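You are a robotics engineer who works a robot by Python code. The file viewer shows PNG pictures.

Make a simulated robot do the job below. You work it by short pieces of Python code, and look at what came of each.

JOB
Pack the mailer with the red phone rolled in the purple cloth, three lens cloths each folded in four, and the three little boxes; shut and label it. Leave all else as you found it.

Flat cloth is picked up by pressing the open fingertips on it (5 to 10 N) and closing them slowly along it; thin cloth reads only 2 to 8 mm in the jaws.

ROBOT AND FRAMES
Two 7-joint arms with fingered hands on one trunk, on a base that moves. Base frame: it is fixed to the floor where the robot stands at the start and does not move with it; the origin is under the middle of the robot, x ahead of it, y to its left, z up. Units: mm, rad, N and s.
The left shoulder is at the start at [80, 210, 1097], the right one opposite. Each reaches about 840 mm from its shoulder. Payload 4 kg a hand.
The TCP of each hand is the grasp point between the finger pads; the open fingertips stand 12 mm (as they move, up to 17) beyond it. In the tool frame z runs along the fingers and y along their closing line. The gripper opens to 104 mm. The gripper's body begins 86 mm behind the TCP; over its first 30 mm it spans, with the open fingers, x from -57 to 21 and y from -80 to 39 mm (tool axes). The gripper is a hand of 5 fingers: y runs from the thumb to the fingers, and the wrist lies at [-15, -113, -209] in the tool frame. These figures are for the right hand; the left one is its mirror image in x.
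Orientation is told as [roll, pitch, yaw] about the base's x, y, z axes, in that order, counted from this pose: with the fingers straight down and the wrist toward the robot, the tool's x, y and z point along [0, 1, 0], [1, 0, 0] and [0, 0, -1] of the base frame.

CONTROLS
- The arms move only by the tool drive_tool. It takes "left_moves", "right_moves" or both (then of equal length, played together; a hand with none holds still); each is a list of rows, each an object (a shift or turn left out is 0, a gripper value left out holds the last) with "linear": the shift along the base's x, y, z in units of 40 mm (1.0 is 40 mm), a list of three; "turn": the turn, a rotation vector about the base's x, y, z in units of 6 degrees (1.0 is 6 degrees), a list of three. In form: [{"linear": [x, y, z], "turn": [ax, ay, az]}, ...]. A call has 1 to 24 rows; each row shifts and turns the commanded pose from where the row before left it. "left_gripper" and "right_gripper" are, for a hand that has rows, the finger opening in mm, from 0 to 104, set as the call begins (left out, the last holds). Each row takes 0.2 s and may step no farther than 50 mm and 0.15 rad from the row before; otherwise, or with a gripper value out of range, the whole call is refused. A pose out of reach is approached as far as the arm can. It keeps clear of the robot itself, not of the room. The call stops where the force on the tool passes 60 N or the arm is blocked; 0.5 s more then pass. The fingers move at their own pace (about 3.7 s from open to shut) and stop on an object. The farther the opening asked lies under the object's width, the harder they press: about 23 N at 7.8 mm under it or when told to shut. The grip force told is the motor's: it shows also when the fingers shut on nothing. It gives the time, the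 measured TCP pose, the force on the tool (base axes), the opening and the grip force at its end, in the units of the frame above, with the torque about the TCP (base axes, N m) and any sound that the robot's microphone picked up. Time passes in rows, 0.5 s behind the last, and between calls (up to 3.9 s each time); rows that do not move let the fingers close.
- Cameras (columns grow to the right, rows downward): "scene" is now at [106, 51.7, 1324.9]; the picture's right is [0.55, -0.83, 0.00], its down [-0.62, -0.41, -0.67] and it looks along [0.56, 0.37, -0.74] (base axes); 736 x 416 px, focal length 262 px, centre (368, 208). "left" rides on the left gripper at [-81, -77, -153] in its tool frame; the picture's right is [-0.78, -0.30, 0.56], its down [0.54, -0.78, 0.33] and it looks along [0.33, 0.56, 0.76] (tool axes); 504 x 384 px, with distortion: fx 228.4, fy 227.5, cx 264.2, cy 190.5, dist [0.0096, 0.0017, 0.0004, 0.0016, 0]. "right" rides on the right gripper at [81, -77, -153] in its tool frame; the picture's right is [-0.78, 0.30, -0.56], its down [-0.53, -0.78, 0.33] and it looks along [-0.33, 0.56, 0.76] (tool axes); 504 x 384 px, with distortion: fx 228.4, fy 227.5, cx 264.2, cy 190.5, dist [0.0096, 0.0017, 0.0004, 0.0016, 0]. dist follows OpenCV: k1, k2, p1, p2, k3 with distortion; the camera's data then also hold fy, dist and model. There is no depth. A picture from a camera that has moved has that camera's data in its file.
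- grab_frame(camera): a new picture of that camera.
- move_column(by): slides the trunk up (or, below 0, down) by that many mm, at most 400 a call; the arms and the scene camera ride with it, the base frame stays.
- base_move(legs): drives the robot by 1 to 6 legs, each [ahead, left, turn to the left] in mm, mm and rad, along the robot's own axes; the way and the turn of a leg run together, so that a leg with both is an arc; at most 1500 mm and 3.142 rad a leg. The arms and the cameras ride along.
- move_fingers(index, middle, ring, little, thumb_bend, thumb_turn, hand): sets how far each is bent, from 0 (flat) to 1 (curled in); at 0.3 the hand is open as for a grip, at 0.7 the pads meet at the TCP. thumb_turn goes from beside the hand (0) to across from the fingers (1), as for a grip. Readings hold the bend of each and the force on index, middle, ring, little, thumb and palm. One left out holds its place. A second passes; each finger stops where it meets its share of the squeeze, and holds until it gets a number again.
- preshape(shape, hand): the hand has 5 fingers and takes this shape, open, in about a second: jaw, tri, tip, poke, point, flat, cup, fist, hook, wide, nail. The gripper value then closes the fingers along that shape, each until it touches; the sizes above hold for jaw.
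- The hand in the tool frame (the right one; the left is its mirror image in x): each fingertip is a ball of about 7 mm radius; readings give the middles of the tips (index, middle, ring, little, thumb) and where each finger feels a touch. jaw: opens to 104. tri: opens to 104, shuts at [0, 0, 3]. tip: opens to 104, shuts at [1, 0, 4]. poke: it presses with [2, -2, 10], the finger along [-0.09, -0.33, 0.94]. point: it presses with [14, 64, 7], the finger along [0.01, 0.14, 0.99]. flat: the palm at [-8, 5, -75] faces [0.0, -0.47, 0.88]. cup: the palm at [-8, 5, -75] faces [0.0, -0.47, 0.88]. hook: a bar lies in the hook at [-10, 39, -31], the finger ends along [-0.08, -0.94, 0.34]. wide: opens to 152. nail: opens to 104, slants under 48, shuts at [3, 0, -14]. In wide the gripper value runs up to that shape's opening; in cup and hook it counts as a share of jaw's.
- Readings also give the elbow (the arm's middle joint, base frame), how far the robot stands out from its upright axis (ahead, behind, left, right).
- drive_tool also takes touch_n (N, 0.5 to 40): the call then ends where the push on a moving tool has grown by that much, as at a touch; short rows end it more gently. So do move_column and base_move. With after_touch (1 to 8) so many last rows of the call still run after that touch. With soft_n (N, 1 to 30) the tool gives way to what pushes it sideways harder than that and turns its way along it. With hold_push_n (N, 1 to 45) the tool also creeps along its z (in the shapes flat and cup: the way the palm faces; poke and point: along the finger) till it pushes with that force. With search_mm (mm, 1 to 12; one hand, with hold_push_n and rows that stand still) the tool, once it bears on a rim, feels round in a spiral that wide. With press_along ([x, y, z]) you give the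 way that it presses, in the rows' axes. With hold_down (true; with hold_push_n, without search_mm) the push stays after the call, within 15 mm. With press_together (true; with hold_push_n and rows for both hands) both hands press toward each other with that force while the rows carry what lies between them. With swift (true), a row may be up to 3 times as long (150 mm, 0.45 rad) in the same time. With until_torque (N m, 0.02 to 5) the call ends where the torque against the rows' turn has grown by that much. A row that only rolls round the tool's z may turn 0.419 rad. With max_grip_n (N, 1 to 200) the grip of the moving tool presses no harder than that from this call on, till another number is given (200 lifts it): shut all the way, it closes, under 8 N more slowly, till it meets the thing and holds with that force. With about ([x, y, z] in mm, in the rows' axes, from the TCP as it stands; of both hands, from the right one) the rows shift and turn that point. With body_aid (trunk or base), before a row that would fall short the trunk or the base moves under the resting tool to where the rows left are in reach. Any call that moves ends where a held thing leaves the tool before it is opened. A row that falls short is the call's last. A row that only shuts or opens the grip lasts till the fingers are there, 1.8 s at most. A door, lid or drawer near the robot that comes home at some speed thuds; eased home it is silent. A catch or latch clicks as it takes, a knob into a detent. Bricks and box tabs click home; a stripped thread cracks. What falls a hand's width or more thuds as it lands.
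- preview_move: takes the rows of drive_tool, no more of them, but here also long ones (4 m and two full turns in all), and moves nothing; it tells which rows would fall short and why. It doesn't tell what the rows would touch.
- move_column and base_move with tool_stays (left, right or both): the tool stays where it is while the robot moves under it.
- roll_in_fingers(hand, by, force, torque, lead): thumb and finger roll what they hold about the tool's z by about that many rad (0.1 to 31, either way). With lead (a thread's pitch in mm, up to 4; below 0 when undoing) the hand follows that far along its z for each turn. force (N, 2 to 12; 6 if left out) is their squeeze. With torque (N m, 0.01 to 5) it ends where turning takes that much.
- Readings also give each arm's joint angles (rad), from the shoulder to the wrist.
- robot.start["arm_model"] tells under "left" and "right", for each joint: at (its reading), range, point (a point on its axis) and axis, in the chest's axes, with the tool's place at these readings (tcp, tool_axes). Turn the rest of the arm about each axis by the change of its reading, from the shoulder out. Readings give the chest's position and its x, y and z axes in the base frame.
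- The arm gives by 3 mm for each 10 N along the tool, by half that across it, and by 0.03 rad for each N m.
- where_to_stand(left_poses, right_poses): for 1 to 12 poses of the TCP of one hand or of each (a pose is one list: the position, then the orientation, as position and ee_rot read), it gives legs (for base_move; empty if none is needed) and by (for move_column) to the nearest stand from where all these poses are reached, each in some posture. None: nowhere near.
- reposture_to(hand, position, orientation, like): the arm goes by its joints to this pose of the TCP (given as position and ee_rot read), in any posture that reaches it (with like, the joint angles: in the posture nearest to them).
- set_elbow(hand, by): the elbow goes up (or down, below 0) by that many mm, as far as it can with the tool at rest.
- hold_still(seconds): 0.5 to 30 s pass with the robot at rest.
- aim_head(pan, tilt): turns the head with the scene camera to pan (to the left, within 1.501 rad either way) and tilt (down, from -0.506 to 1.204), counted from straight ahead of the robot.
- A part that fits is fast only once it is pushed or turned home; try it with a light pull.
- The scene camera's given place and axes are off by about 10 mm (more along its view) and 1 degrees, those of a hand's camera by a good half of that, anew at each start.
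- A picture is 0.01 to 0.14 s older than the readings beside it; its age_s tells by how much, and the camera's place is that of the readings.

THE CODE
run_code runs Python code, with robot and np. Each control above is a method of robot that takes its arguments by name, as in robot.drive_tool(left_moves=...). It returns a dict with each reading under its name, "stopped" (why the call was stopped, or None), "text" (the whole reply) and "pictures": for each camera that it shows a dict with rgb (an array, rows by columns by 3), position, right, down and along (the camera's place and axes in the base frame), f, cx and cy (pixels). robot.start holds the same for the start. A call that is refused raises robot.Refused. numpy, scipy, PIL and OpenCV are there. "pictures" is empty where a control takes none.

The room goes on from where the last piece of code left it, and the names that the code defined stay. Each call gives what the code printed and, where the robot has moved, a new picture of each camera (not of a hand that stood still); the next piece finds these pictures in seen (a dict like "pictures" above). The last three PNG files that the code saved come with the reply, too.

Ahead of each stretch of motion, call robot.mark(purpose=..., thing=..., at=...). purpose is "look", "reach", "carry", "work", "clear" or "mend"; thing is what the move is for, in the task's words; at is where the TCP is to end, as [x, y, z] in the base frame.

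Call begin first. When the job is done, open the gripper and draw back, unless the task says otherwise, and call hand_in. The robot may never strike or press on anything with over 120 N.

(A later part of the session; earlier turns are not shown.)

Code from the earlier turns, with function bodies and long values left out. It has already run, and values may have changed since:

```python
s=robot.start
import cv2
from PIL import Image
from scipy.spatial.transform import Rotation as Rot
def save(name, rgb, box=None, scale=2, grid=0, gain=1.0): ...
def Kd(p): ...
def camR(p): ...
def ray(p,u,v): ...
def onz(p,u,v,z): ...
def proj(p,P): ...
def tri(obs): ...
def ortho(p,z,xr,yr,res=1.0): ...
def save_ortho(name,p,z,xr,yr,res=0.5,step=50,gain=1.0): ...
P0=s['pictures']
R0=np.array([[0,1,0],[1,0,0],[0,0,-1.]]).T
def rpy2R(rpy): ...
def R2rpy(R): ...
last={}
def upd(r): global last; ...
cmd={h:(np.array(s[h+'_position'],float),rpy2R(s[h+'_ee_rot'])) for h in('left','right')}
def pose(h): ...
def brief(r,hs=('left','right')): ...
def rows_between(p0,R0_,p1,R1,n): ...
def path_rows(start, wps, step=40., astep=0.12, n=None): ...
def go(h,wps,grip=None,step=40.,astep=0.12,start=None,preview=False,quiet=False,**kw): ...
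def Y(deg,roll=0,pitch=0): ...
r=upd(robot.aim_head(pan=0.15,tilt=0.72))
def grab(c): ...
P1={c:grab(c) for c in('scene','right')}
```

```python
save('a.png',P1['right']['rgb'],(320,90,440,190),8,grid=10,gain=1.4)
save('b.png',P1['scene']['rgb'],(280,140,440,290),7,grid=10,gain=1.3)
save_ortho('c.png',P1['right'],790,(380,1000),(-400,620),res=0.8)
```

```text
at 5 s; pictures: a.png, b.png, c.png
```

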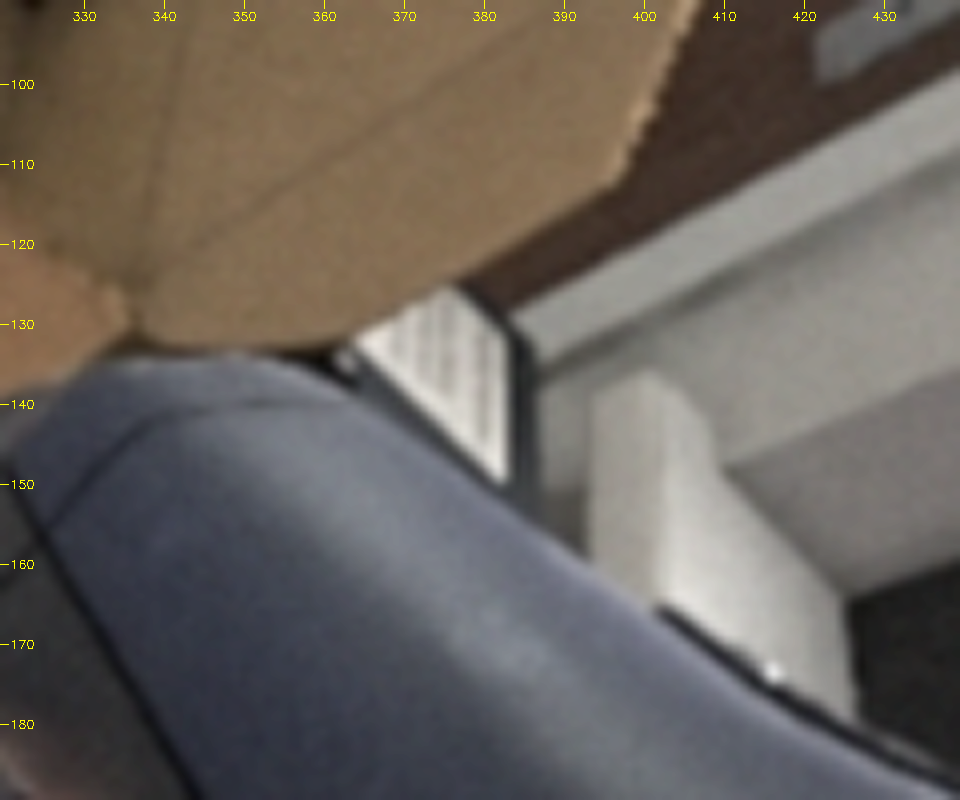

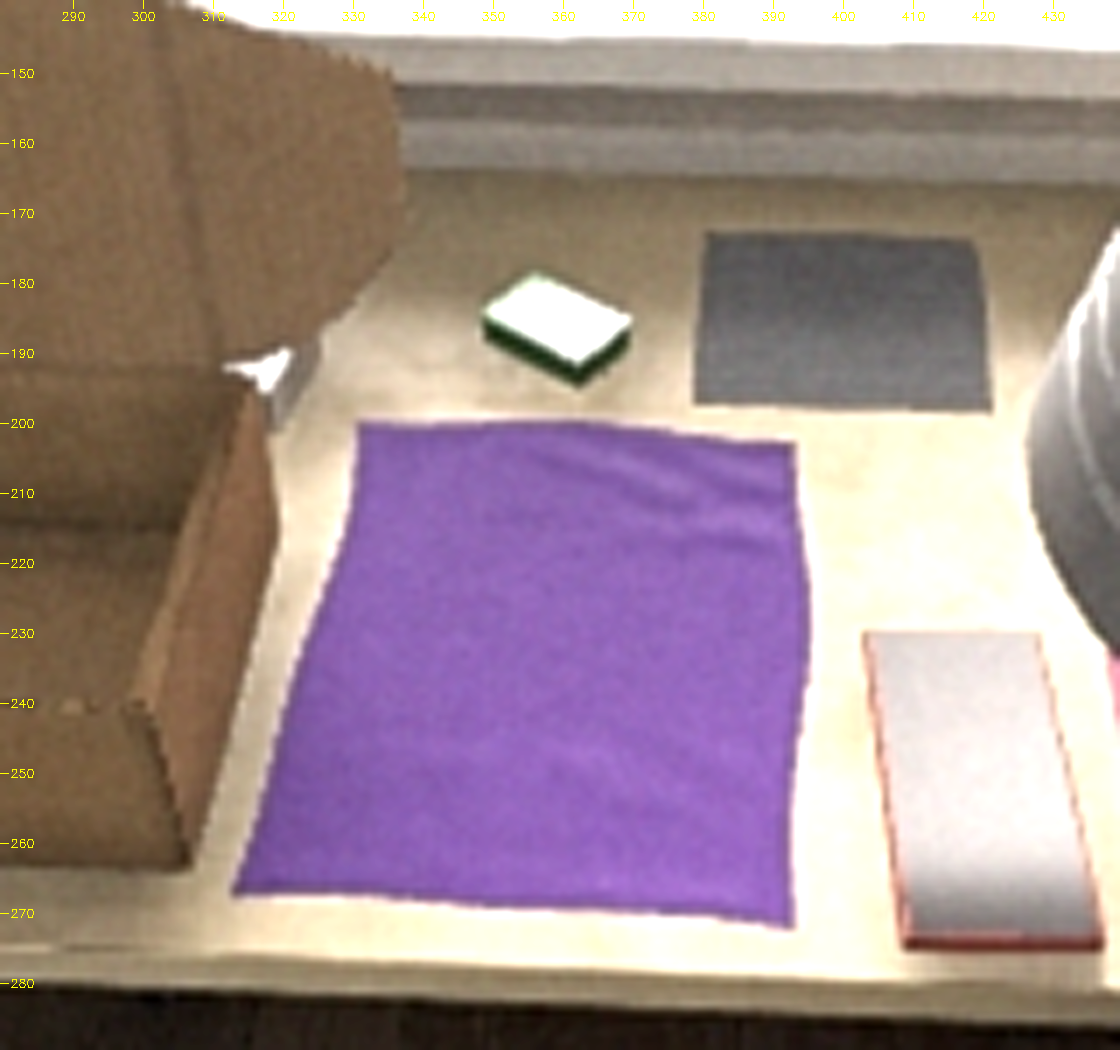

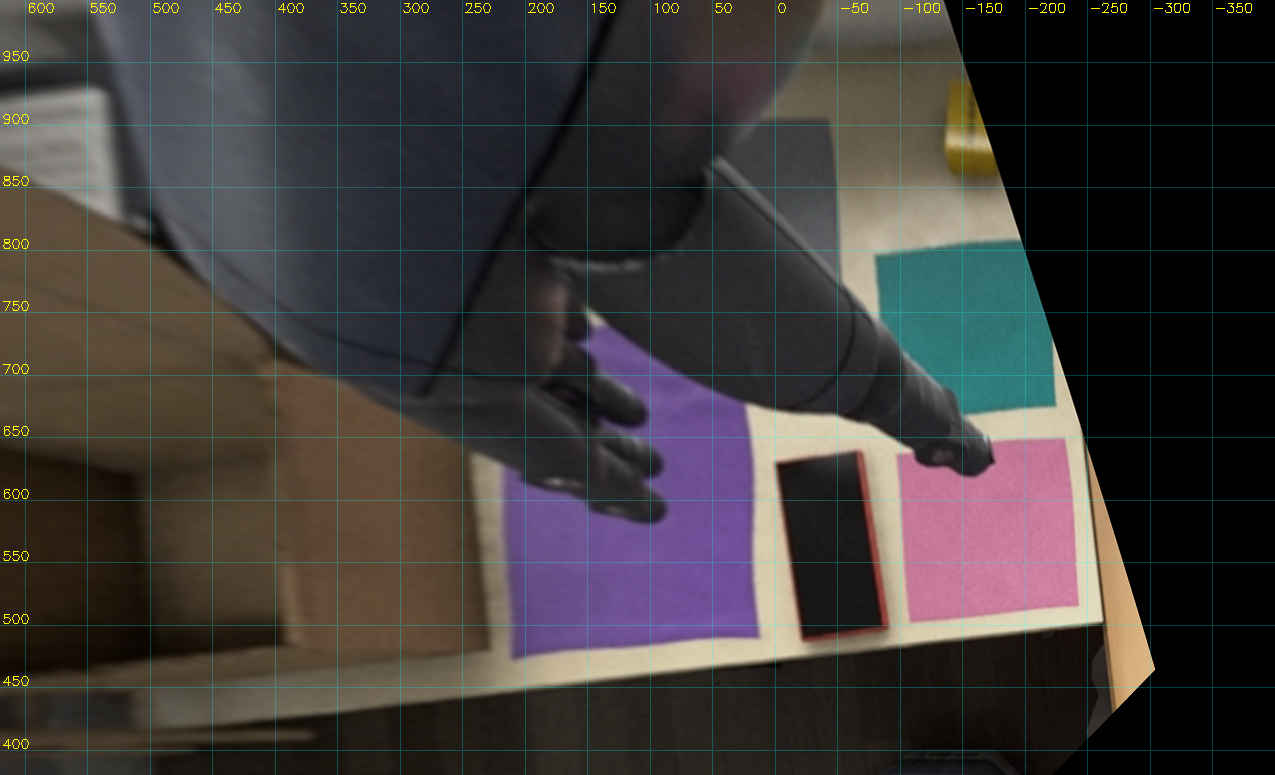

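```python
views={'S0':('scene',P0['scene']),'R0':('right',P0['right']),'L0':('left',P0['left']),'S1':('scene',P1['scene']),'R1':('right',P1['right'])}
obs={
'pNL':{'S0':(399.3,227.5),'R0':(101.5,159.5),'L0':(432,81.5),'S1':(312.3,267),'R1':(249,104)},
'pNR':{'R0':(230.5,221),'S1':(392.7,272),'R1':(209.5,167.5)},
'pFL':{'S0':(433,169.7),'R0':(182.7,57.5),'S1':(330.5,200)},
'pFR':{'R0':(265.5,119),'S1':(393,203)},
'gNL':{'R0':(251.7,99),'S1':(378.4,197)},
'gNR':{'R0':(297.5,133.5),'S1':(421.2,198.4)},
'gFL':{'R0':(266,66),'S1':(380.3,172.7)},
'gFR':{'R0':(305.7,100),'S1':(418.5,174),'R1':(356,311)},
'kNL':{'S0':(535.5,285.5),'R1':(172.7,227),'S1':(442.5,275)},
'kNR':{'S0':(610.5,316),'R1':(108.7,332)},
'kFL':{'S0':(542,238.7),'R1':(246.5,268.5)},
'kFR':{'S0':(608,262),'R1':(211,368)},
'tNR':{'S0':(605.3,252),'R1':(228.7,370)},
'tFL':{'R0':(307,135),'R1':(315.5,304.5)},
'bFRb':{'S0':(394,221),'R0':(92.5,147),'L0':(413.5,87),'S1':(306.5,263.5),'R1':(255,102.5)},
'bFLb':{'L0':(261,211),'S0':(308.5,188),'S1':(200,259)},
'dustL':{'S0':(312.5,82),'L0':(84,104.5),'S1':(173,146)},
'lidL':{'S0':(337,76),'L0':(88,40),'S1':(199,135)},
}
def crops(name,items,half=12,scale=8,cols=6,gain=1.0):
    tiles=[]
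    for lab,rgb,(u,v) in items:
        M=np.array([[scale,0,-(u-half)*scale],[0,scale,-(v-half)*scale]],float)
        t=cv2.warpAffine(rgb,M,(2*half*scale,2*half*scale),flags=cv2.INTER_CUBIC)
        t=np.ascontiguousarray(np.clip(t*float(gain),0,255).astype(np.uint8))
        c=half*scale
        for a,b in(((c-14,c),(c-4,c)),((c+4,c),(c+14,c)),((c,c-14),(c,c-4)),((c,c+4),(c,c+14))): cv2.line(t,a,b,(255,0,0),1)
        cv2.putText(t,lab,(2,12),cv2.FONT_HERSHEY_SIMPLEX,0.45,(0,255,0),1)
        tiles.append(t)
    while len(tiles)%cols: tiles.append(np.zeros_like(tiles[0]))
    Image.fromarray(np.vstack([np.hstack(tiles[i:i+cols]) for i in range(0,len(tiles),cols)])).save(name)
it=[(k+' '+v,views[v][1]['rgb'],uv) for k,o in obs.items() for v,uv in o.items()]
print(len(it))
crops('a.png',it[:28],cols=7); crops('b.png',it[28:],cols=7)
```

```text
49
at 5 s; pictures: a.png, b.png
```

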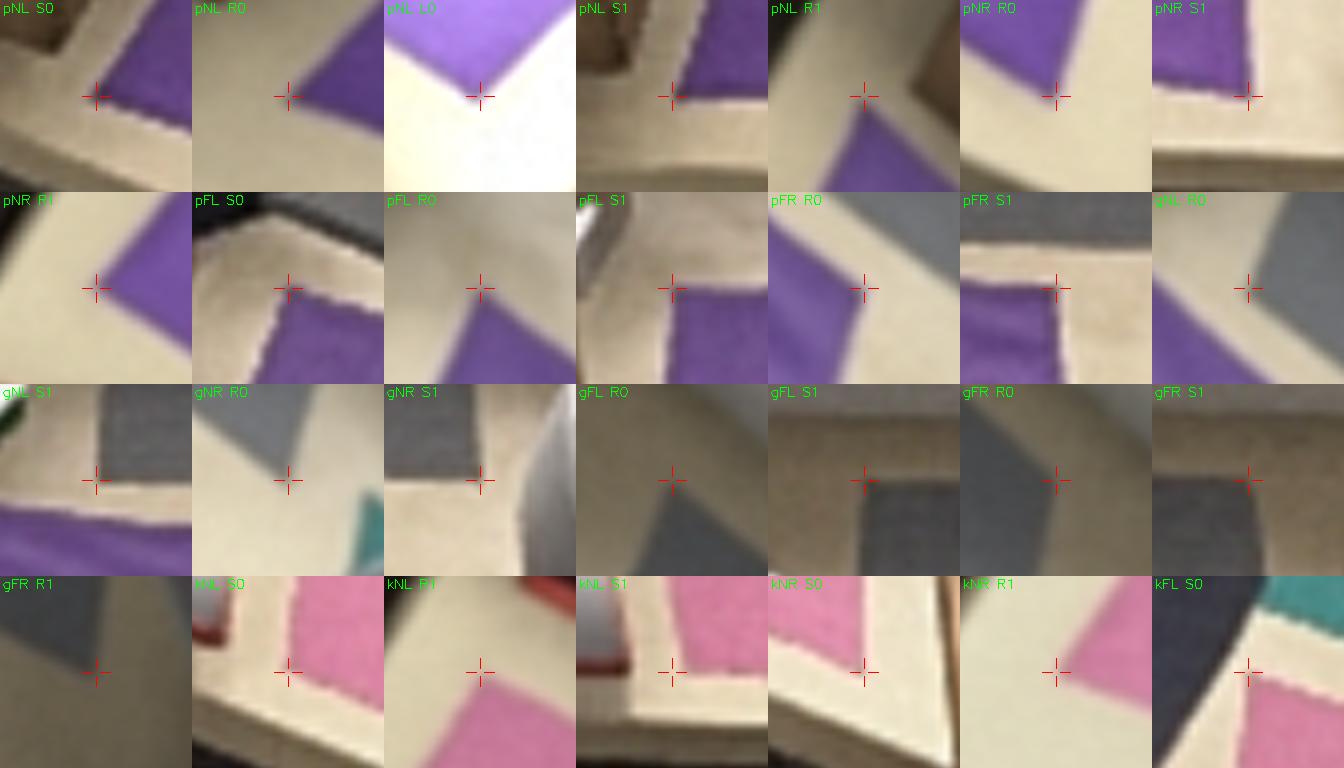

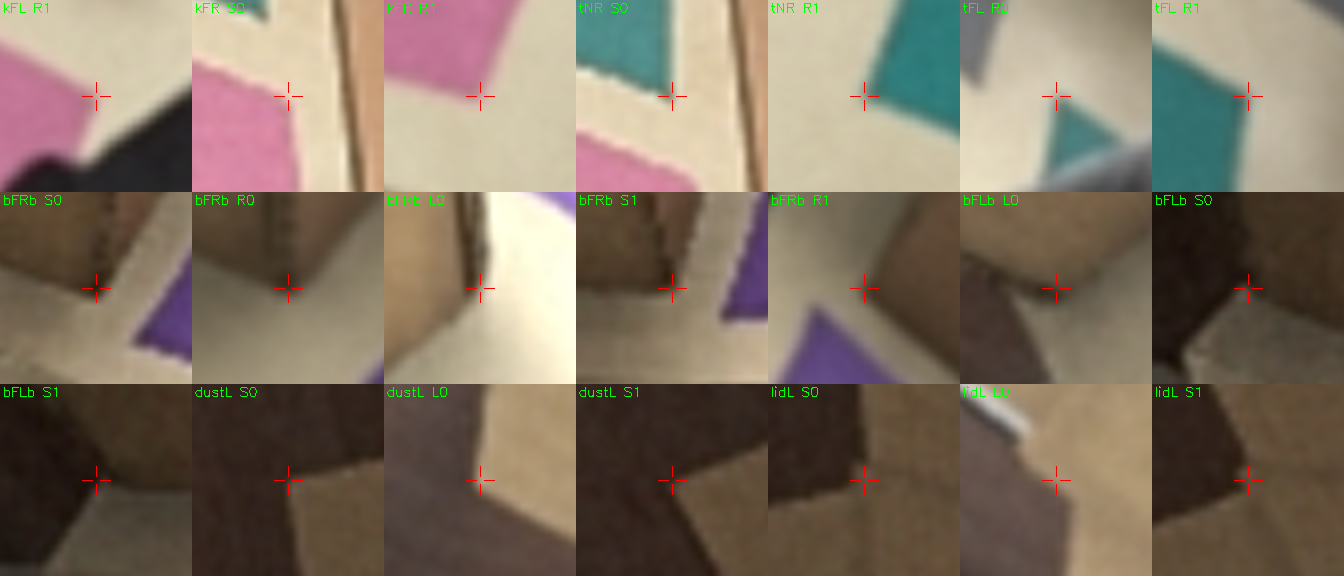

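```python
from scipy.optimize import least_squares
obs['kNL']['S1']=(443.6,275.3); obs['kFR']['R1']=(210.8,368.8); obs['kFR']['S0']=(608.2,262.5); obs['pNL']['L0']=(432,82)
obs['bFRb']['S0']=(394.3,222.3); obs['bFRb']['S1']=(306.5,263.8); obs['bFRb']['L0']=(413,87.5); obs['bFLb']['L0']=(261,212); obs['bFLb']['S1']=(200.5,260)
del obs['lidL']
CAL={c:np.zeros(6) for c in('scene','left','right')}
def corr(p,c,cal=None):
    x=(cal or CAL)[c]; R=camR(p); q=dict(p)
    q['position']=np.array(p['position'])+R@x[:3]
    R2=R@Rot.from_rotvec(np.radians(x[3:])).as_matrix()
    q['right'],q['down'],q['along']=R2.T
    return q
ontable=lambda k:k not in('dustL',) and not k.startswith('_')
def bundle(zprior=None,extra=None):
    keys=list(obs); cams=['scene','left','right']
    X0=[]
    for k in keys:
        v,uv=next(iter(obs[k].items()))
        X0+=list(onz(views[v][1],*uv,790)) if ontable(k) else list(tri([(views[v][1],*uv) for v,uv in obs[k].items()])[0])
    x0=np.r_[np.zeros(18),790,X0]
    def f(x,show=False):
        cal={c:x[6*i:6*i+6] for i,c in enumerate(cams)}
        V={v:corr(p,c,cal) for v,(c,p) in views.items()}
        res=[]
        for i,k in enumerate(keys):
            X=x[19+3*i:22+3*i]
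            e=[proj(V[v],X)[0]-uv for v,uv in obs[k].items()]
            for a in e: res+=list(a/0.5)
            if ontable(k): res.append((X[2]-x[18]-(0 if k[0]=='b' else 1.5))/1.0)
            if show: print(k,X,[round(float(np.linalg.norm(a)),1) for a in e])
        for c in cams:
            sg=(7,0.7) if c=='scene' else (4,0.4)
            res+=list(cal[c][:3]/sg[0])+list(cal[c][3:]/sg[1])
        if zprior is not None: res.append((x[18]-zprior)/0.5)
        if extra is not None: res+=list(extra(cal,V,show))
        return np.array(res)
    o=least_squares(f,x0,loss='soft_l1',f_scale=2.0)
    f(o.x,True)
    for i,c in enumerate(cams): CAL[c]=o.x[6*i:6*i+6]; print(c,np.round(CAL[c],2).tolist())
    cov=np.linalg.inv(o.jac.T@o.jac)
    print('z',o.x[18],'+-',np.sqrt(cov[18,18]),'cost',o.cost)
    return {k:o.x[19+3*i:22+3*i] for i,k in enumerate(keys)},o.x[18]
PT,ZT=bundle()
def tips_world(h,r=None):
    r=r or last
    return np.array(r[h+'_position'])+np.array(r[h+'_fingertips'])@rpy2R(r[h+'_ee_rot']).T
it=[]
for nm,p,h,rr in(('R0',P0['right'],'right',s),('L0',P0['left'],'left',s),('R1',P1['right'],'right',last)):
    for i,uv in enumerate(proj(corr(p,h),tips_world(h,rr))): it.append((nm+' %d'%i,p['rgb'],uv))
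crops('a.png',it,half=20,scale=6,cols=5,gain=1.6)
```

```text
pNL [480.9 210.7 786.2] [0.8, 0.1, 0.5, 0.4, 0.4]
pNR [499.6  13.8 786. ] [0.2, 0.1, 0.4]
pFL [735.1 233.7 786.4] [0.3, 0.1, 0.0]
pFR [753.3  37.2 786.4] [0.2, 0.2]
gNL [774.8  85.6 786.5] [0.0, 0.1]
gNR [788.8 -50.4 786.4] [0.1, 0.2]
gFL [910.4  96.9 786.4] [0.1, 0.2]
gFR [922.9 -39.4 786.7] [0.4, 0.3, 0.3]
kNL [ 510.7 -108.3  786. ] [0.3, 0.2, 0.6]
kNR [ 524.9 -244.4  786.5] [0.1, 0.0]
kFL [647.6 -96.9 786.1] [0.3, 0.2]
kFR [ 661.4 -233.6  786.4] [0.1, 0.1]
tNR [ 687.6 -226.1  786.7] [0.5, 0.2]
tFL [810.7 -78.6 786. ] [0.4, 0.2]
bFRb [489.5 228.2 786.1] [0.1, 0.1, 0.2, 0.2, 0.8]
bFLb [457.7 493.9 785.6] [0.8, 0.8, 0.8]
dustL [ 624.   582.5 1007.1] [0.1, 0.4, 0.7]
scene [1.93, 5.5, 6.42, -0.62, -0.43, -0.34]
left [-1.35, -3.17, -2.12, -0.08, 0.61, 0.28]
right [3.86, 3.28, 1.87, -0.45, 0.22, -0.44]
z 784.952372144496 +- 3.206160334325687 cost 18.950268232365765
at 5 s; pictures: a.png
```

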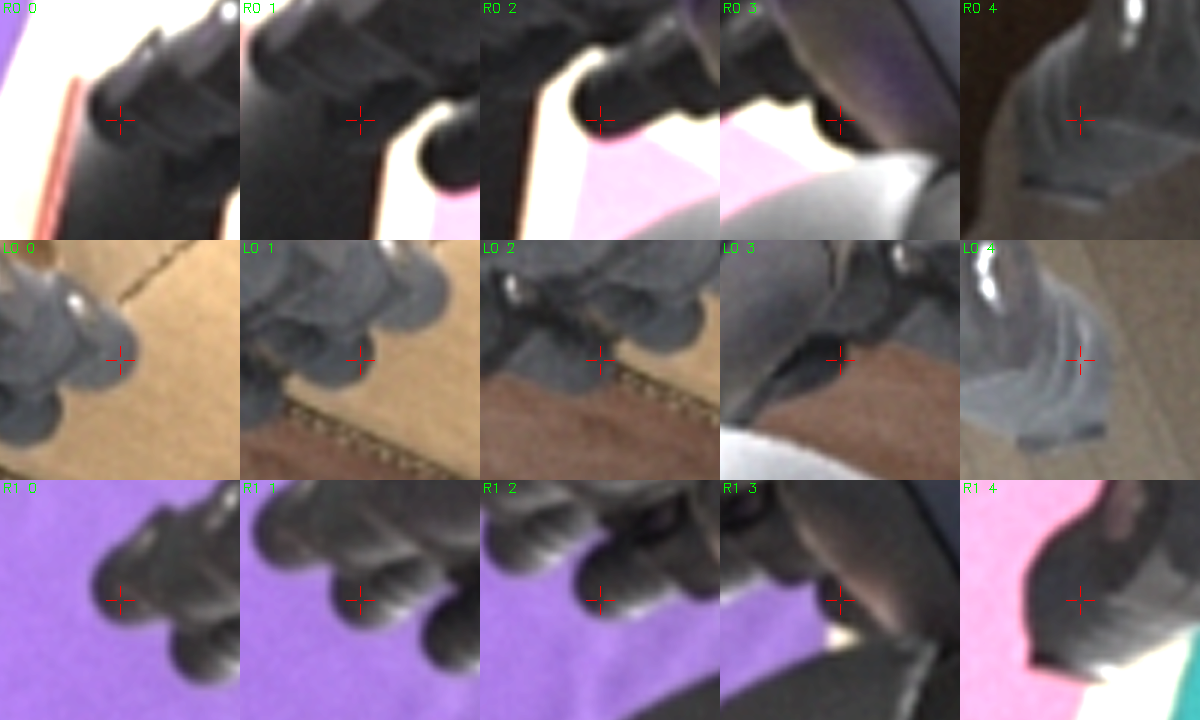

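```python
AM=s['arm_model']
def fk(h,q,full=False):
    m=AM[h]; T=np.eye(4); pts=[];axs=[]
    for i in range(7):
        a=np.array(m['axis'][i],float); a/=np.linalg.norm(a); c=np.array(m['point'][i],float)
        pts.append(T[:3,:3]@c+T[:3,3]); axs.append(T[:3,:3]@a)
        R=Rot.from_rotvec(a*(q[i]-m['at'][i])).as_matrix()
        M=np.eye(4); M[:3,:3]=R; M[:3,3]=c-R@c
        T=T@M
    A=np.array(m['tool_axes'],float).T; U,_,Vt=np.linalg.svd(A); A=U@Vt
    p=T[:3,:3]@np.array(m['tcp'])+T[:3,3]; R=T[:3,:3]@A
    return (p,R,np.array(pts),np.array(axs)) if full else (p,R)
def chest(r=None):
    r=r or last
    A=np.array(r['chest axes'],float).T; U,_,Vt=np.linalg.svd(A)
    return np.array(r['chest position'],float),U@Vt
cp,cR=chest()
p,R=fk('right',last['right_joint angles']); print(cp+cR@p, R2rpy(cR@R)*57.3)
def ik(h,p,R,q0,ch=None,iters=80,center=0.05):
    cp,cR=ch or chest()
    pl=cR.T@(np.array(p)-cp); Rl=cR.T@R
    q=np.array(q0,float); rg=np.array(AM[h]['range']); mid=rg.mean(1); hw=(rg[:,1]-rg[:,0])/2
    for it in range(iters):
        pp,RR,pts,axs=fk(h,q,True)
        e=np.r_[(pl-pp)/300,Rot.from_matrix(Rl@RR.T).as_rotvec()]
        J=np.vstack([np.cross(axs,pp-pts).T/300,axs.T])
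        Ji=J.T@np.linalg.inv(J@J.T+1e-3*np.eye(6))
        z=-center*((q-mid)/hw)**5*3 if it<iters-15 else np.zeros(7)
        dq=Ji@e+(np.eye(7)-Ji@J)@z
        n=np.abs(dq).max()
        if n>0.3: dq*=0.3/n
        q=np.clip(q+dq,rg[:,0]+0.01,rg[:,1]-0.01)
    pp,RR,pts,axs=fk(h,q,True)
    err=np.linalg.norm(pl-pp)+300*np.linalg.norm(Rot.from_matrix(Rl@RR.T).as_rotvec())
    marg=np.minimum(q-rg[:,0],rg[:,1]-q)
    return q,err,marg.min(),int(marg.argmin())+1,cp+cR@pts[3],cp+cR@pts[5]
def stand(x,y,yawdeg,dz): return np.array([x,y,1096.+dz]),Rot.from_euler('z',yawdeg,degrees=True).as_matrix()
C=lambda v: corr(views[v][1],views[v][0])
print('phone',tri([(C('S1'),403,230),(C('R0'),265,165.5),(C('R1'),266,219.5)]),tri([(C('S1'),408.7,272.5),(C('R0'),248.5,232),(C('R1'),197.5,180)]),tri([(C('S1'),437,272.7),(C('R1'),177.7,214.5)]),tri([(C('S1'),428,230),(C('R1'),255.5,252.5)]))
TH=np.radians(6.3)
def T2B(u,v,z=None):
    x=np.cos(TH)*u-np.sin(TH)*v; y=np.sin(TH)*u+np.cos(TH)*v
    return np.array([x,y]) if z is None else np.array([x,y,z])
def B2T(p):
    p=np.array(p,float); q=p.copy()
    q[...,0]=np.cos(TH)*p[...,0]+np.sin(TH)*p[...,1]; q[...,1]=-np.sin(TH)*p[...,0]+np.cos(TH)*p[...,1]
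    return q
for k in PT: print(k,B2T(PT[k]))
def tortho(p,z,ur,vr,res=0.5):
    q=dict(p); Rz=Rot.from_euler('z',-TH).as_matrix()
    for k in('position','right','down','along'): q[k]=Rz@np.array(p[k])
    return q
def sto(name,p,z,ur,vr,res=0.5,step=50,gain=1.0): save_ortho(name,tortho(p,z,ur,vr),z,ur,vr,res,step,gain)
sto('a.png',C('S1'),786,(440,1050),(-350,520),0.7)
sto('b.png',C('R1'),786,(440,1050),(-350,520),0.7)
sto('c.png',C('R0'),786,(440,1050),(-350,520),0.7)
```

```text
[ 547.7 -132.2  981.1] [ 0.   0.  96.1]
phone (array([638.6,  -2. , 790.9]), [0.6, 0.5, 0.6]) (array([498. , -23.1, 791. ]), [2.4, 1.7, 1.8]) (array([506.2, -90.9, 796. ]), [1.9, 1.9]) (array([645.5, -69.4, 795.2]), [0.5, 0.5])
pNL [501.2 156.7 786.2]
pNR [498.1 -41.1 786. ]
pFL [756.3 151.6 786.4]
pFR [752.8 -45.6 786.4]
gNL [779.5   0.1 786.5]
gNR [ 778.5 -136.7  786.4]
gFL [915.5  -3.6 786.4]
gFR [ 913.  -140.4  786.7]
kNL [ 495.7 -163.7  786. ]
kNR [ 494.9 -300.6  786.5]
kFL [ 633.  -167.3  786.1]
kFR [ 631.7 -304.7  786.4]
tNR [ 658.6 -300.1  786.7]
tFL [ 797.1 -167.1  786. ]
bFRb [511.6 173.1 786.1]
bFLb [509.1 440.7 785.6]
dustL [ 684.1  510.5 1007.1]
at 5 s; pictures: a.png, b.png, c.png
```

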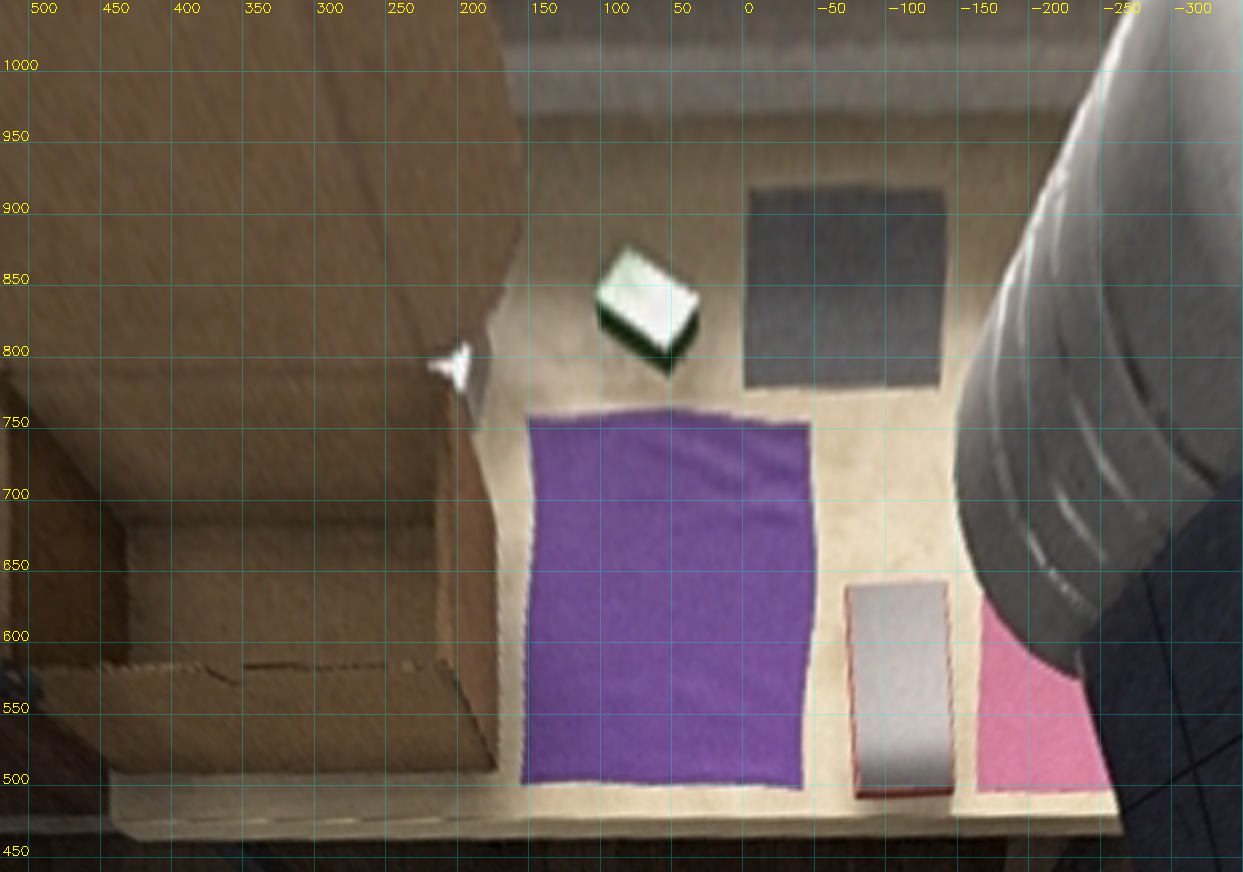

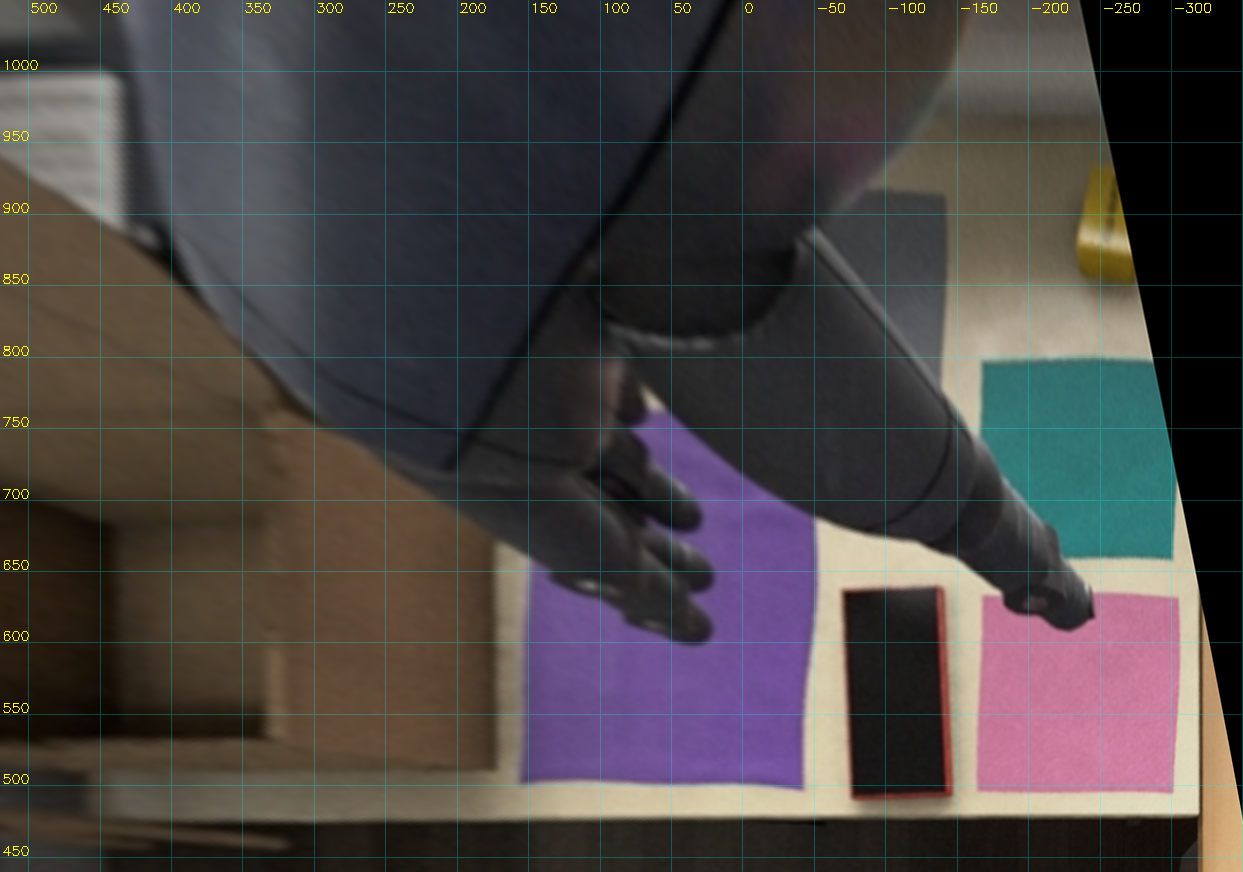

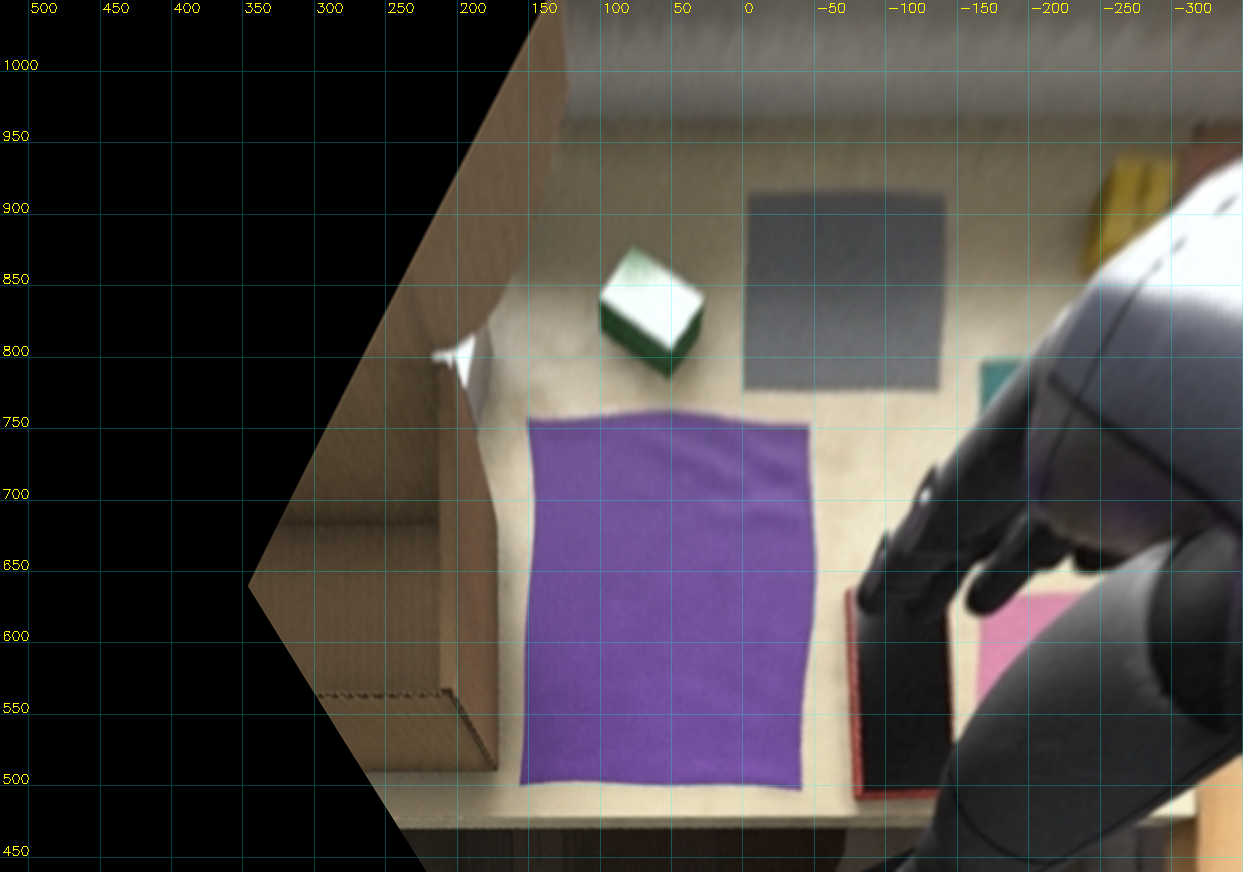

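```python
save('a.png',P1['scene']['rgb'],(160,90,350,285),6,grid=10,gain=1.5)
save('b.png',P1['right']['rgb'],(240,0,490,160),5.5,grid=10,gain=1.5)
save('c.png',P0['scene']['rgb'],(295,30,475,230),6,grid=10,gain=1.5)
```

```text
at 5 s; pictures: a.png, b.png, c.png
```

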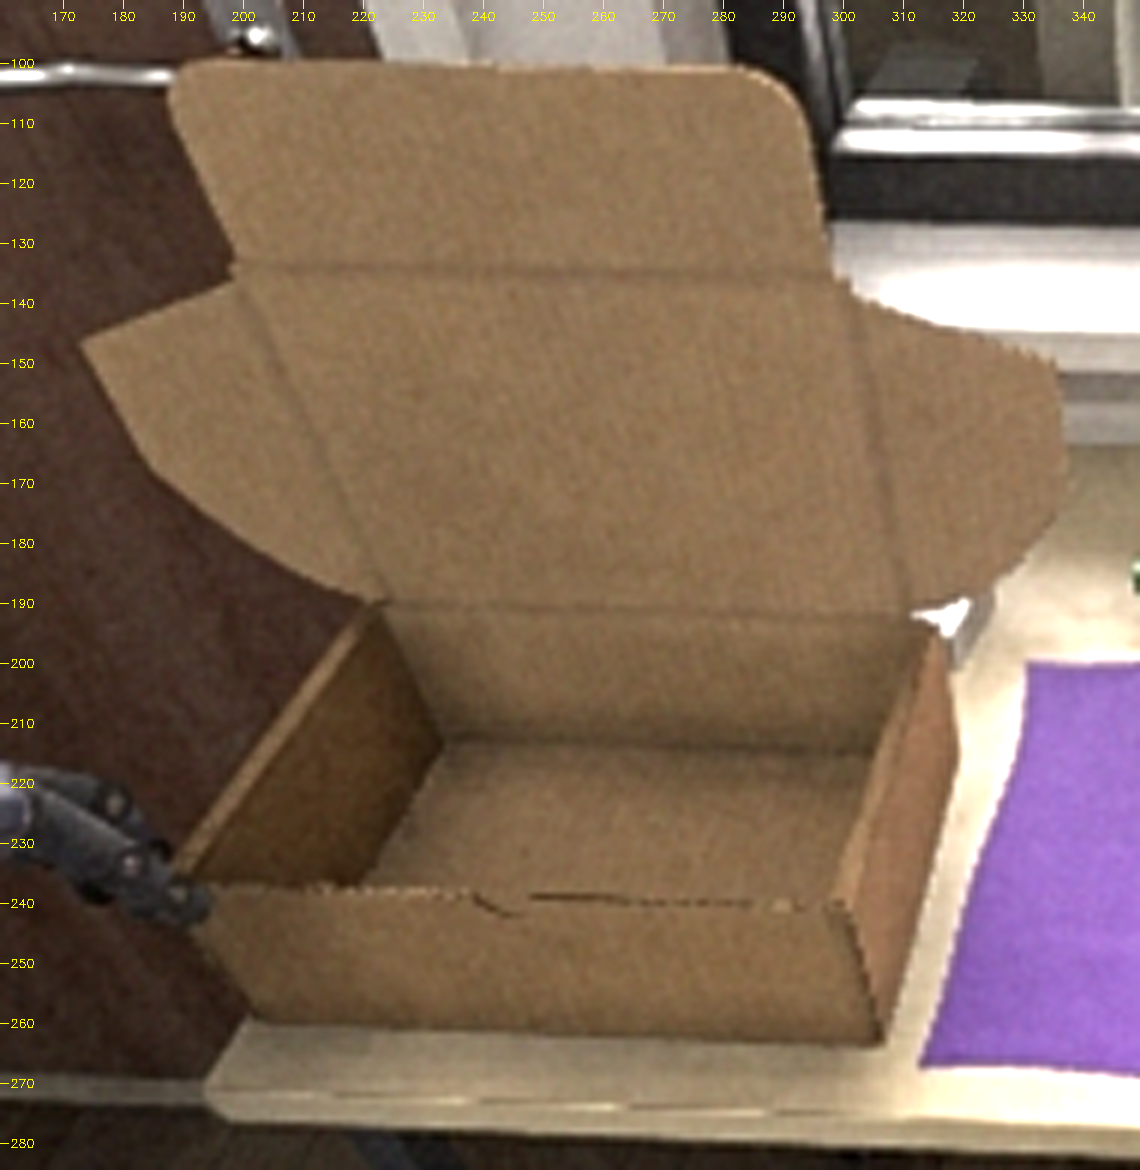

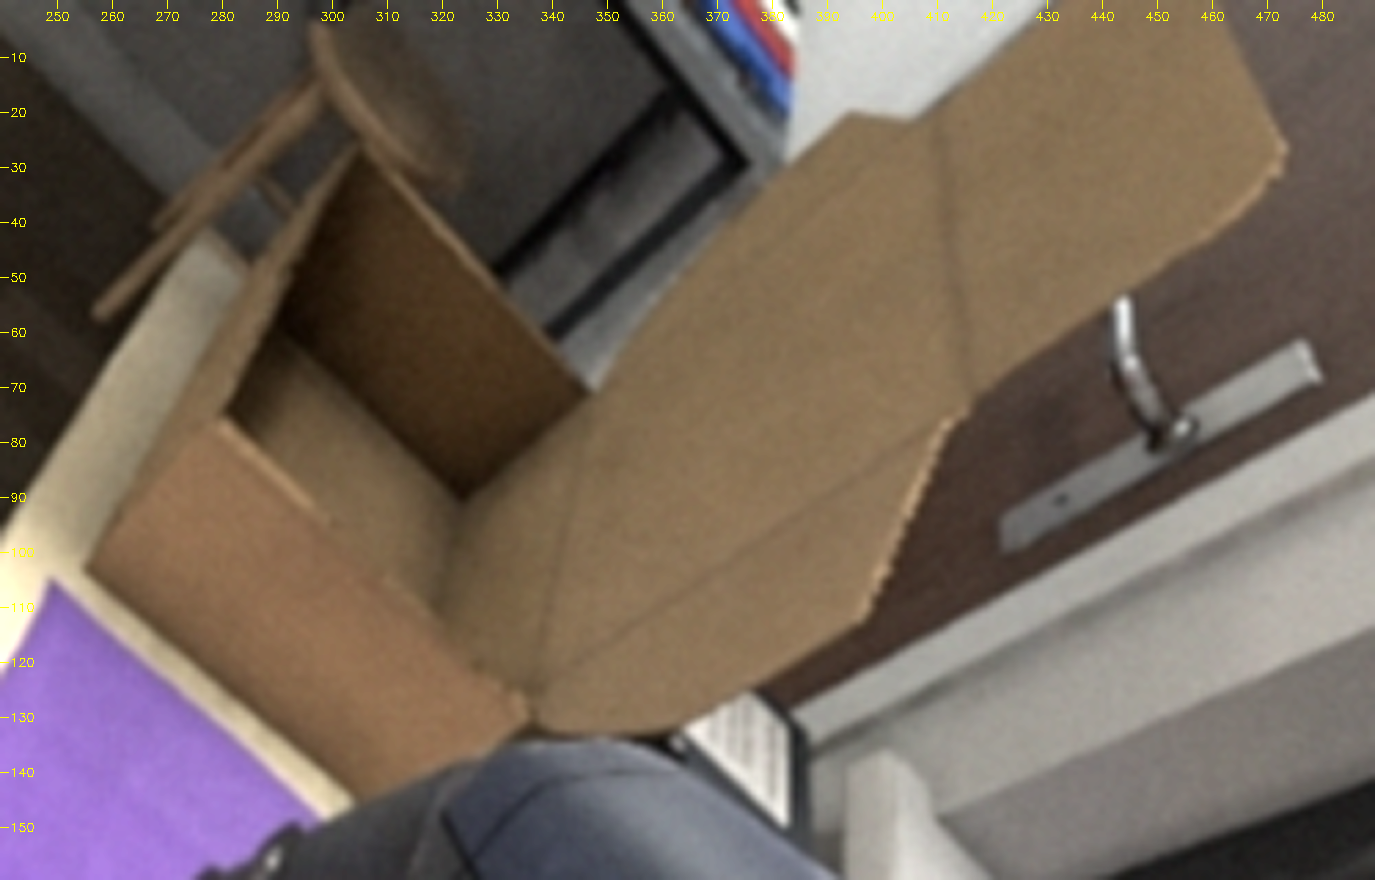

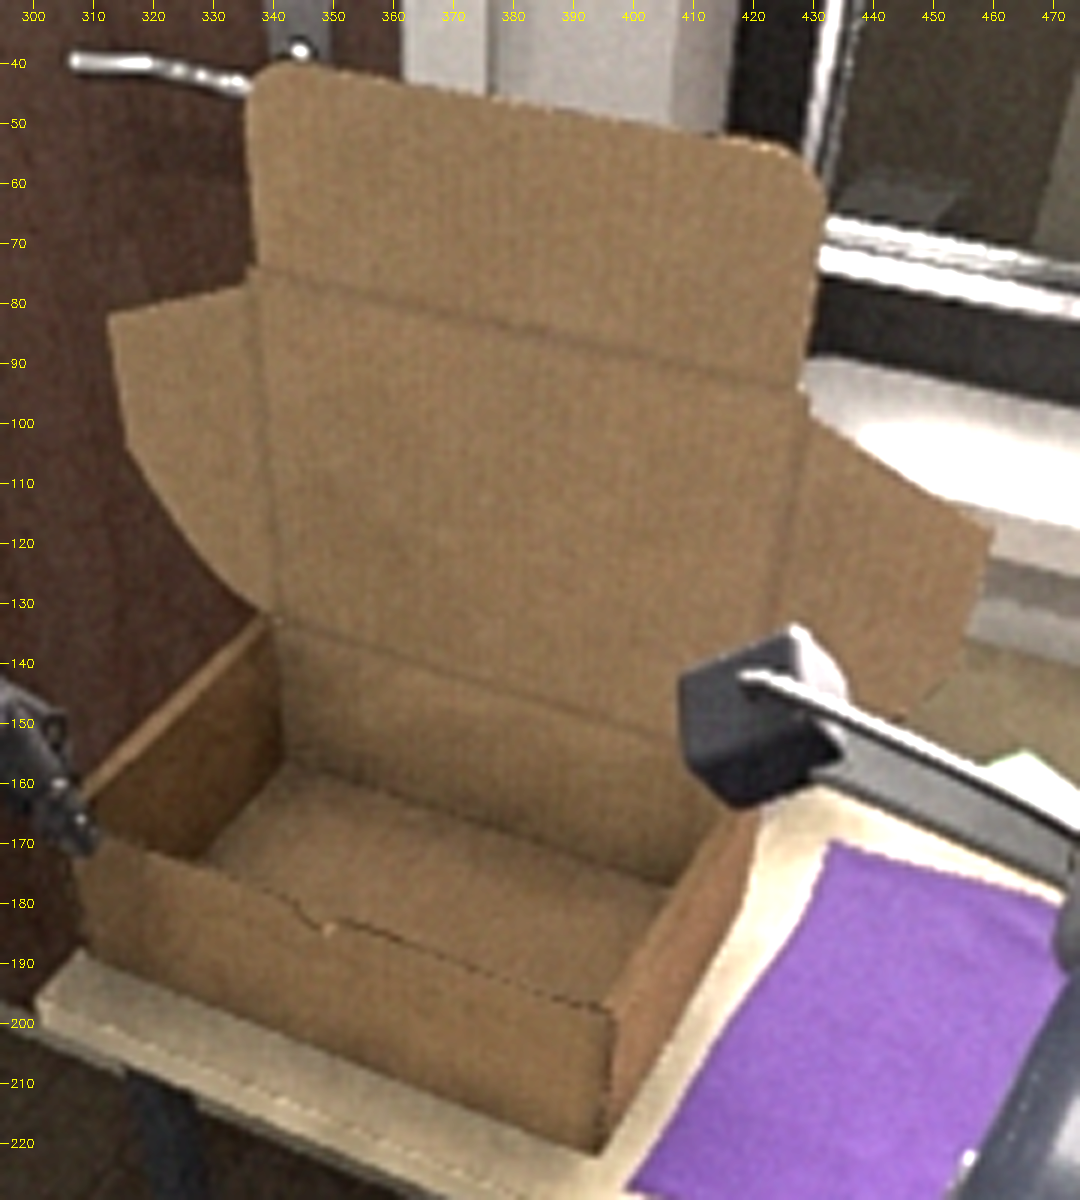

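```python
def TT(lab,*a):
    X,e=tri([(C(v),u,w) for v,u,w in a]); print(lab,B2T(X),e); return X
TT('FR top',('S1',300.5,239.5),('S0',396.3,197.7),('R0',90,104.5),('L0',410,26.5),('R1',278.5,76))
TT('BR top',('S1',315.5,194),('R1',335.7,130),('R0',165,27))
TT('BL top in',('S1',223.5,190),('S0',340,133),('R1',347.5,71),('L0',198,123))
TT('FL top',('R1',305,26),('S1',185,237))
TT('BL in bot',('S1',233.5,212.5),('S0',342,156),('R1',324,90),('L0',232,145))
TT('BR in bot',('R0',129,53.5),('L0',331,47.5))
TT('lid top R',('S1',298,135),('S0',428.3,94.5),('R1',416.5,71.5))
TT('lid top L',('S1',199,133),('S0',337.2,74),('R1',409,19.5))
TT('dustR tip',('S1',335.3,149.7),('S0',460,117.5),('R1',396.7,112.5))
TT('dustL tip',('S1',173,146),('S0',312.5,82),('L0',84,104.5))
TT('dustL 2',('S1',185,168),('S0',315.5,104),('L0',129,129))
TT('flap top R',('S1',290.5,103),('S0',429,56),('R1',473,28))
TT('notch',('S1',245,242),('S0',348.5,184.7),('L0',304,130))
def uz(*a):
    A=[];b=[]
    for v,u,w in a:
        o,r=ray(C(v),u,w); o=B2T(o); r=B2T(r)
        n=np.array([-r[2],r[0]]); n/=np.linalg.norm(n); A.append(n); b.append(n@o[[0,2]])
    X=np.linalg.lstsq(np.array(A),np.array(b),rcond=None)[0]; return X,np.array(A)@X-b
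save('a.png',P1['scene']['rgb'],(320,100,440,180),8,grid=10,gain=1.0)
save('b.png',P0['right']['rgb'],(210,0,370,120),7,grid=10,gain=1.0)
TT('sill corner',('R1',403,139),('S1',298,145))
```

```text
FR top [511.5 173.6 875.7] [1.3, 1.8, 0.7, 1.6, 0.8]
BR top [683.5 173.7 872.5] [2.6, 2.2, 0.4]
BL top in [680.7 433.5 874.2] [2.6, 0.5, 3.6, 3.4]
FL top [513.  445.1 869.4] [1.3, 1.3]
BL in bot [676.1 429.9 792.4] [1.2, 0.9, 2.3, 3.1]
BR in bot [647.3 199.2 821.2] [4.6, 4.6]
lid top R [ 682.8  189.1 1044.7] [1.6, 1.6, 0.5]
lid top L [ 680.9  425.4 1044.3] [0.4, 0.4, 0.5]
dustR tip [ 684.5  107.5 1008.8] [0.7, 0.2, 0.7]
dustL tip [ 684.5  510.6 1006.7] [1.0, 0.3, 0.7]
dustL 2 [681.9 509.6 945.3] [2.3, 0.8, 1.5]
flap top R [ 678.1  195.2 1121.6] [3.7, 3.4, 1.4]
notch [518.  309.5 853.3] [0.9, 0.7, 1.1]
sill corner [849.7 253.7 929.9] [3.3, 3.3]
at 5 s; pictures: a.png, b.png
```

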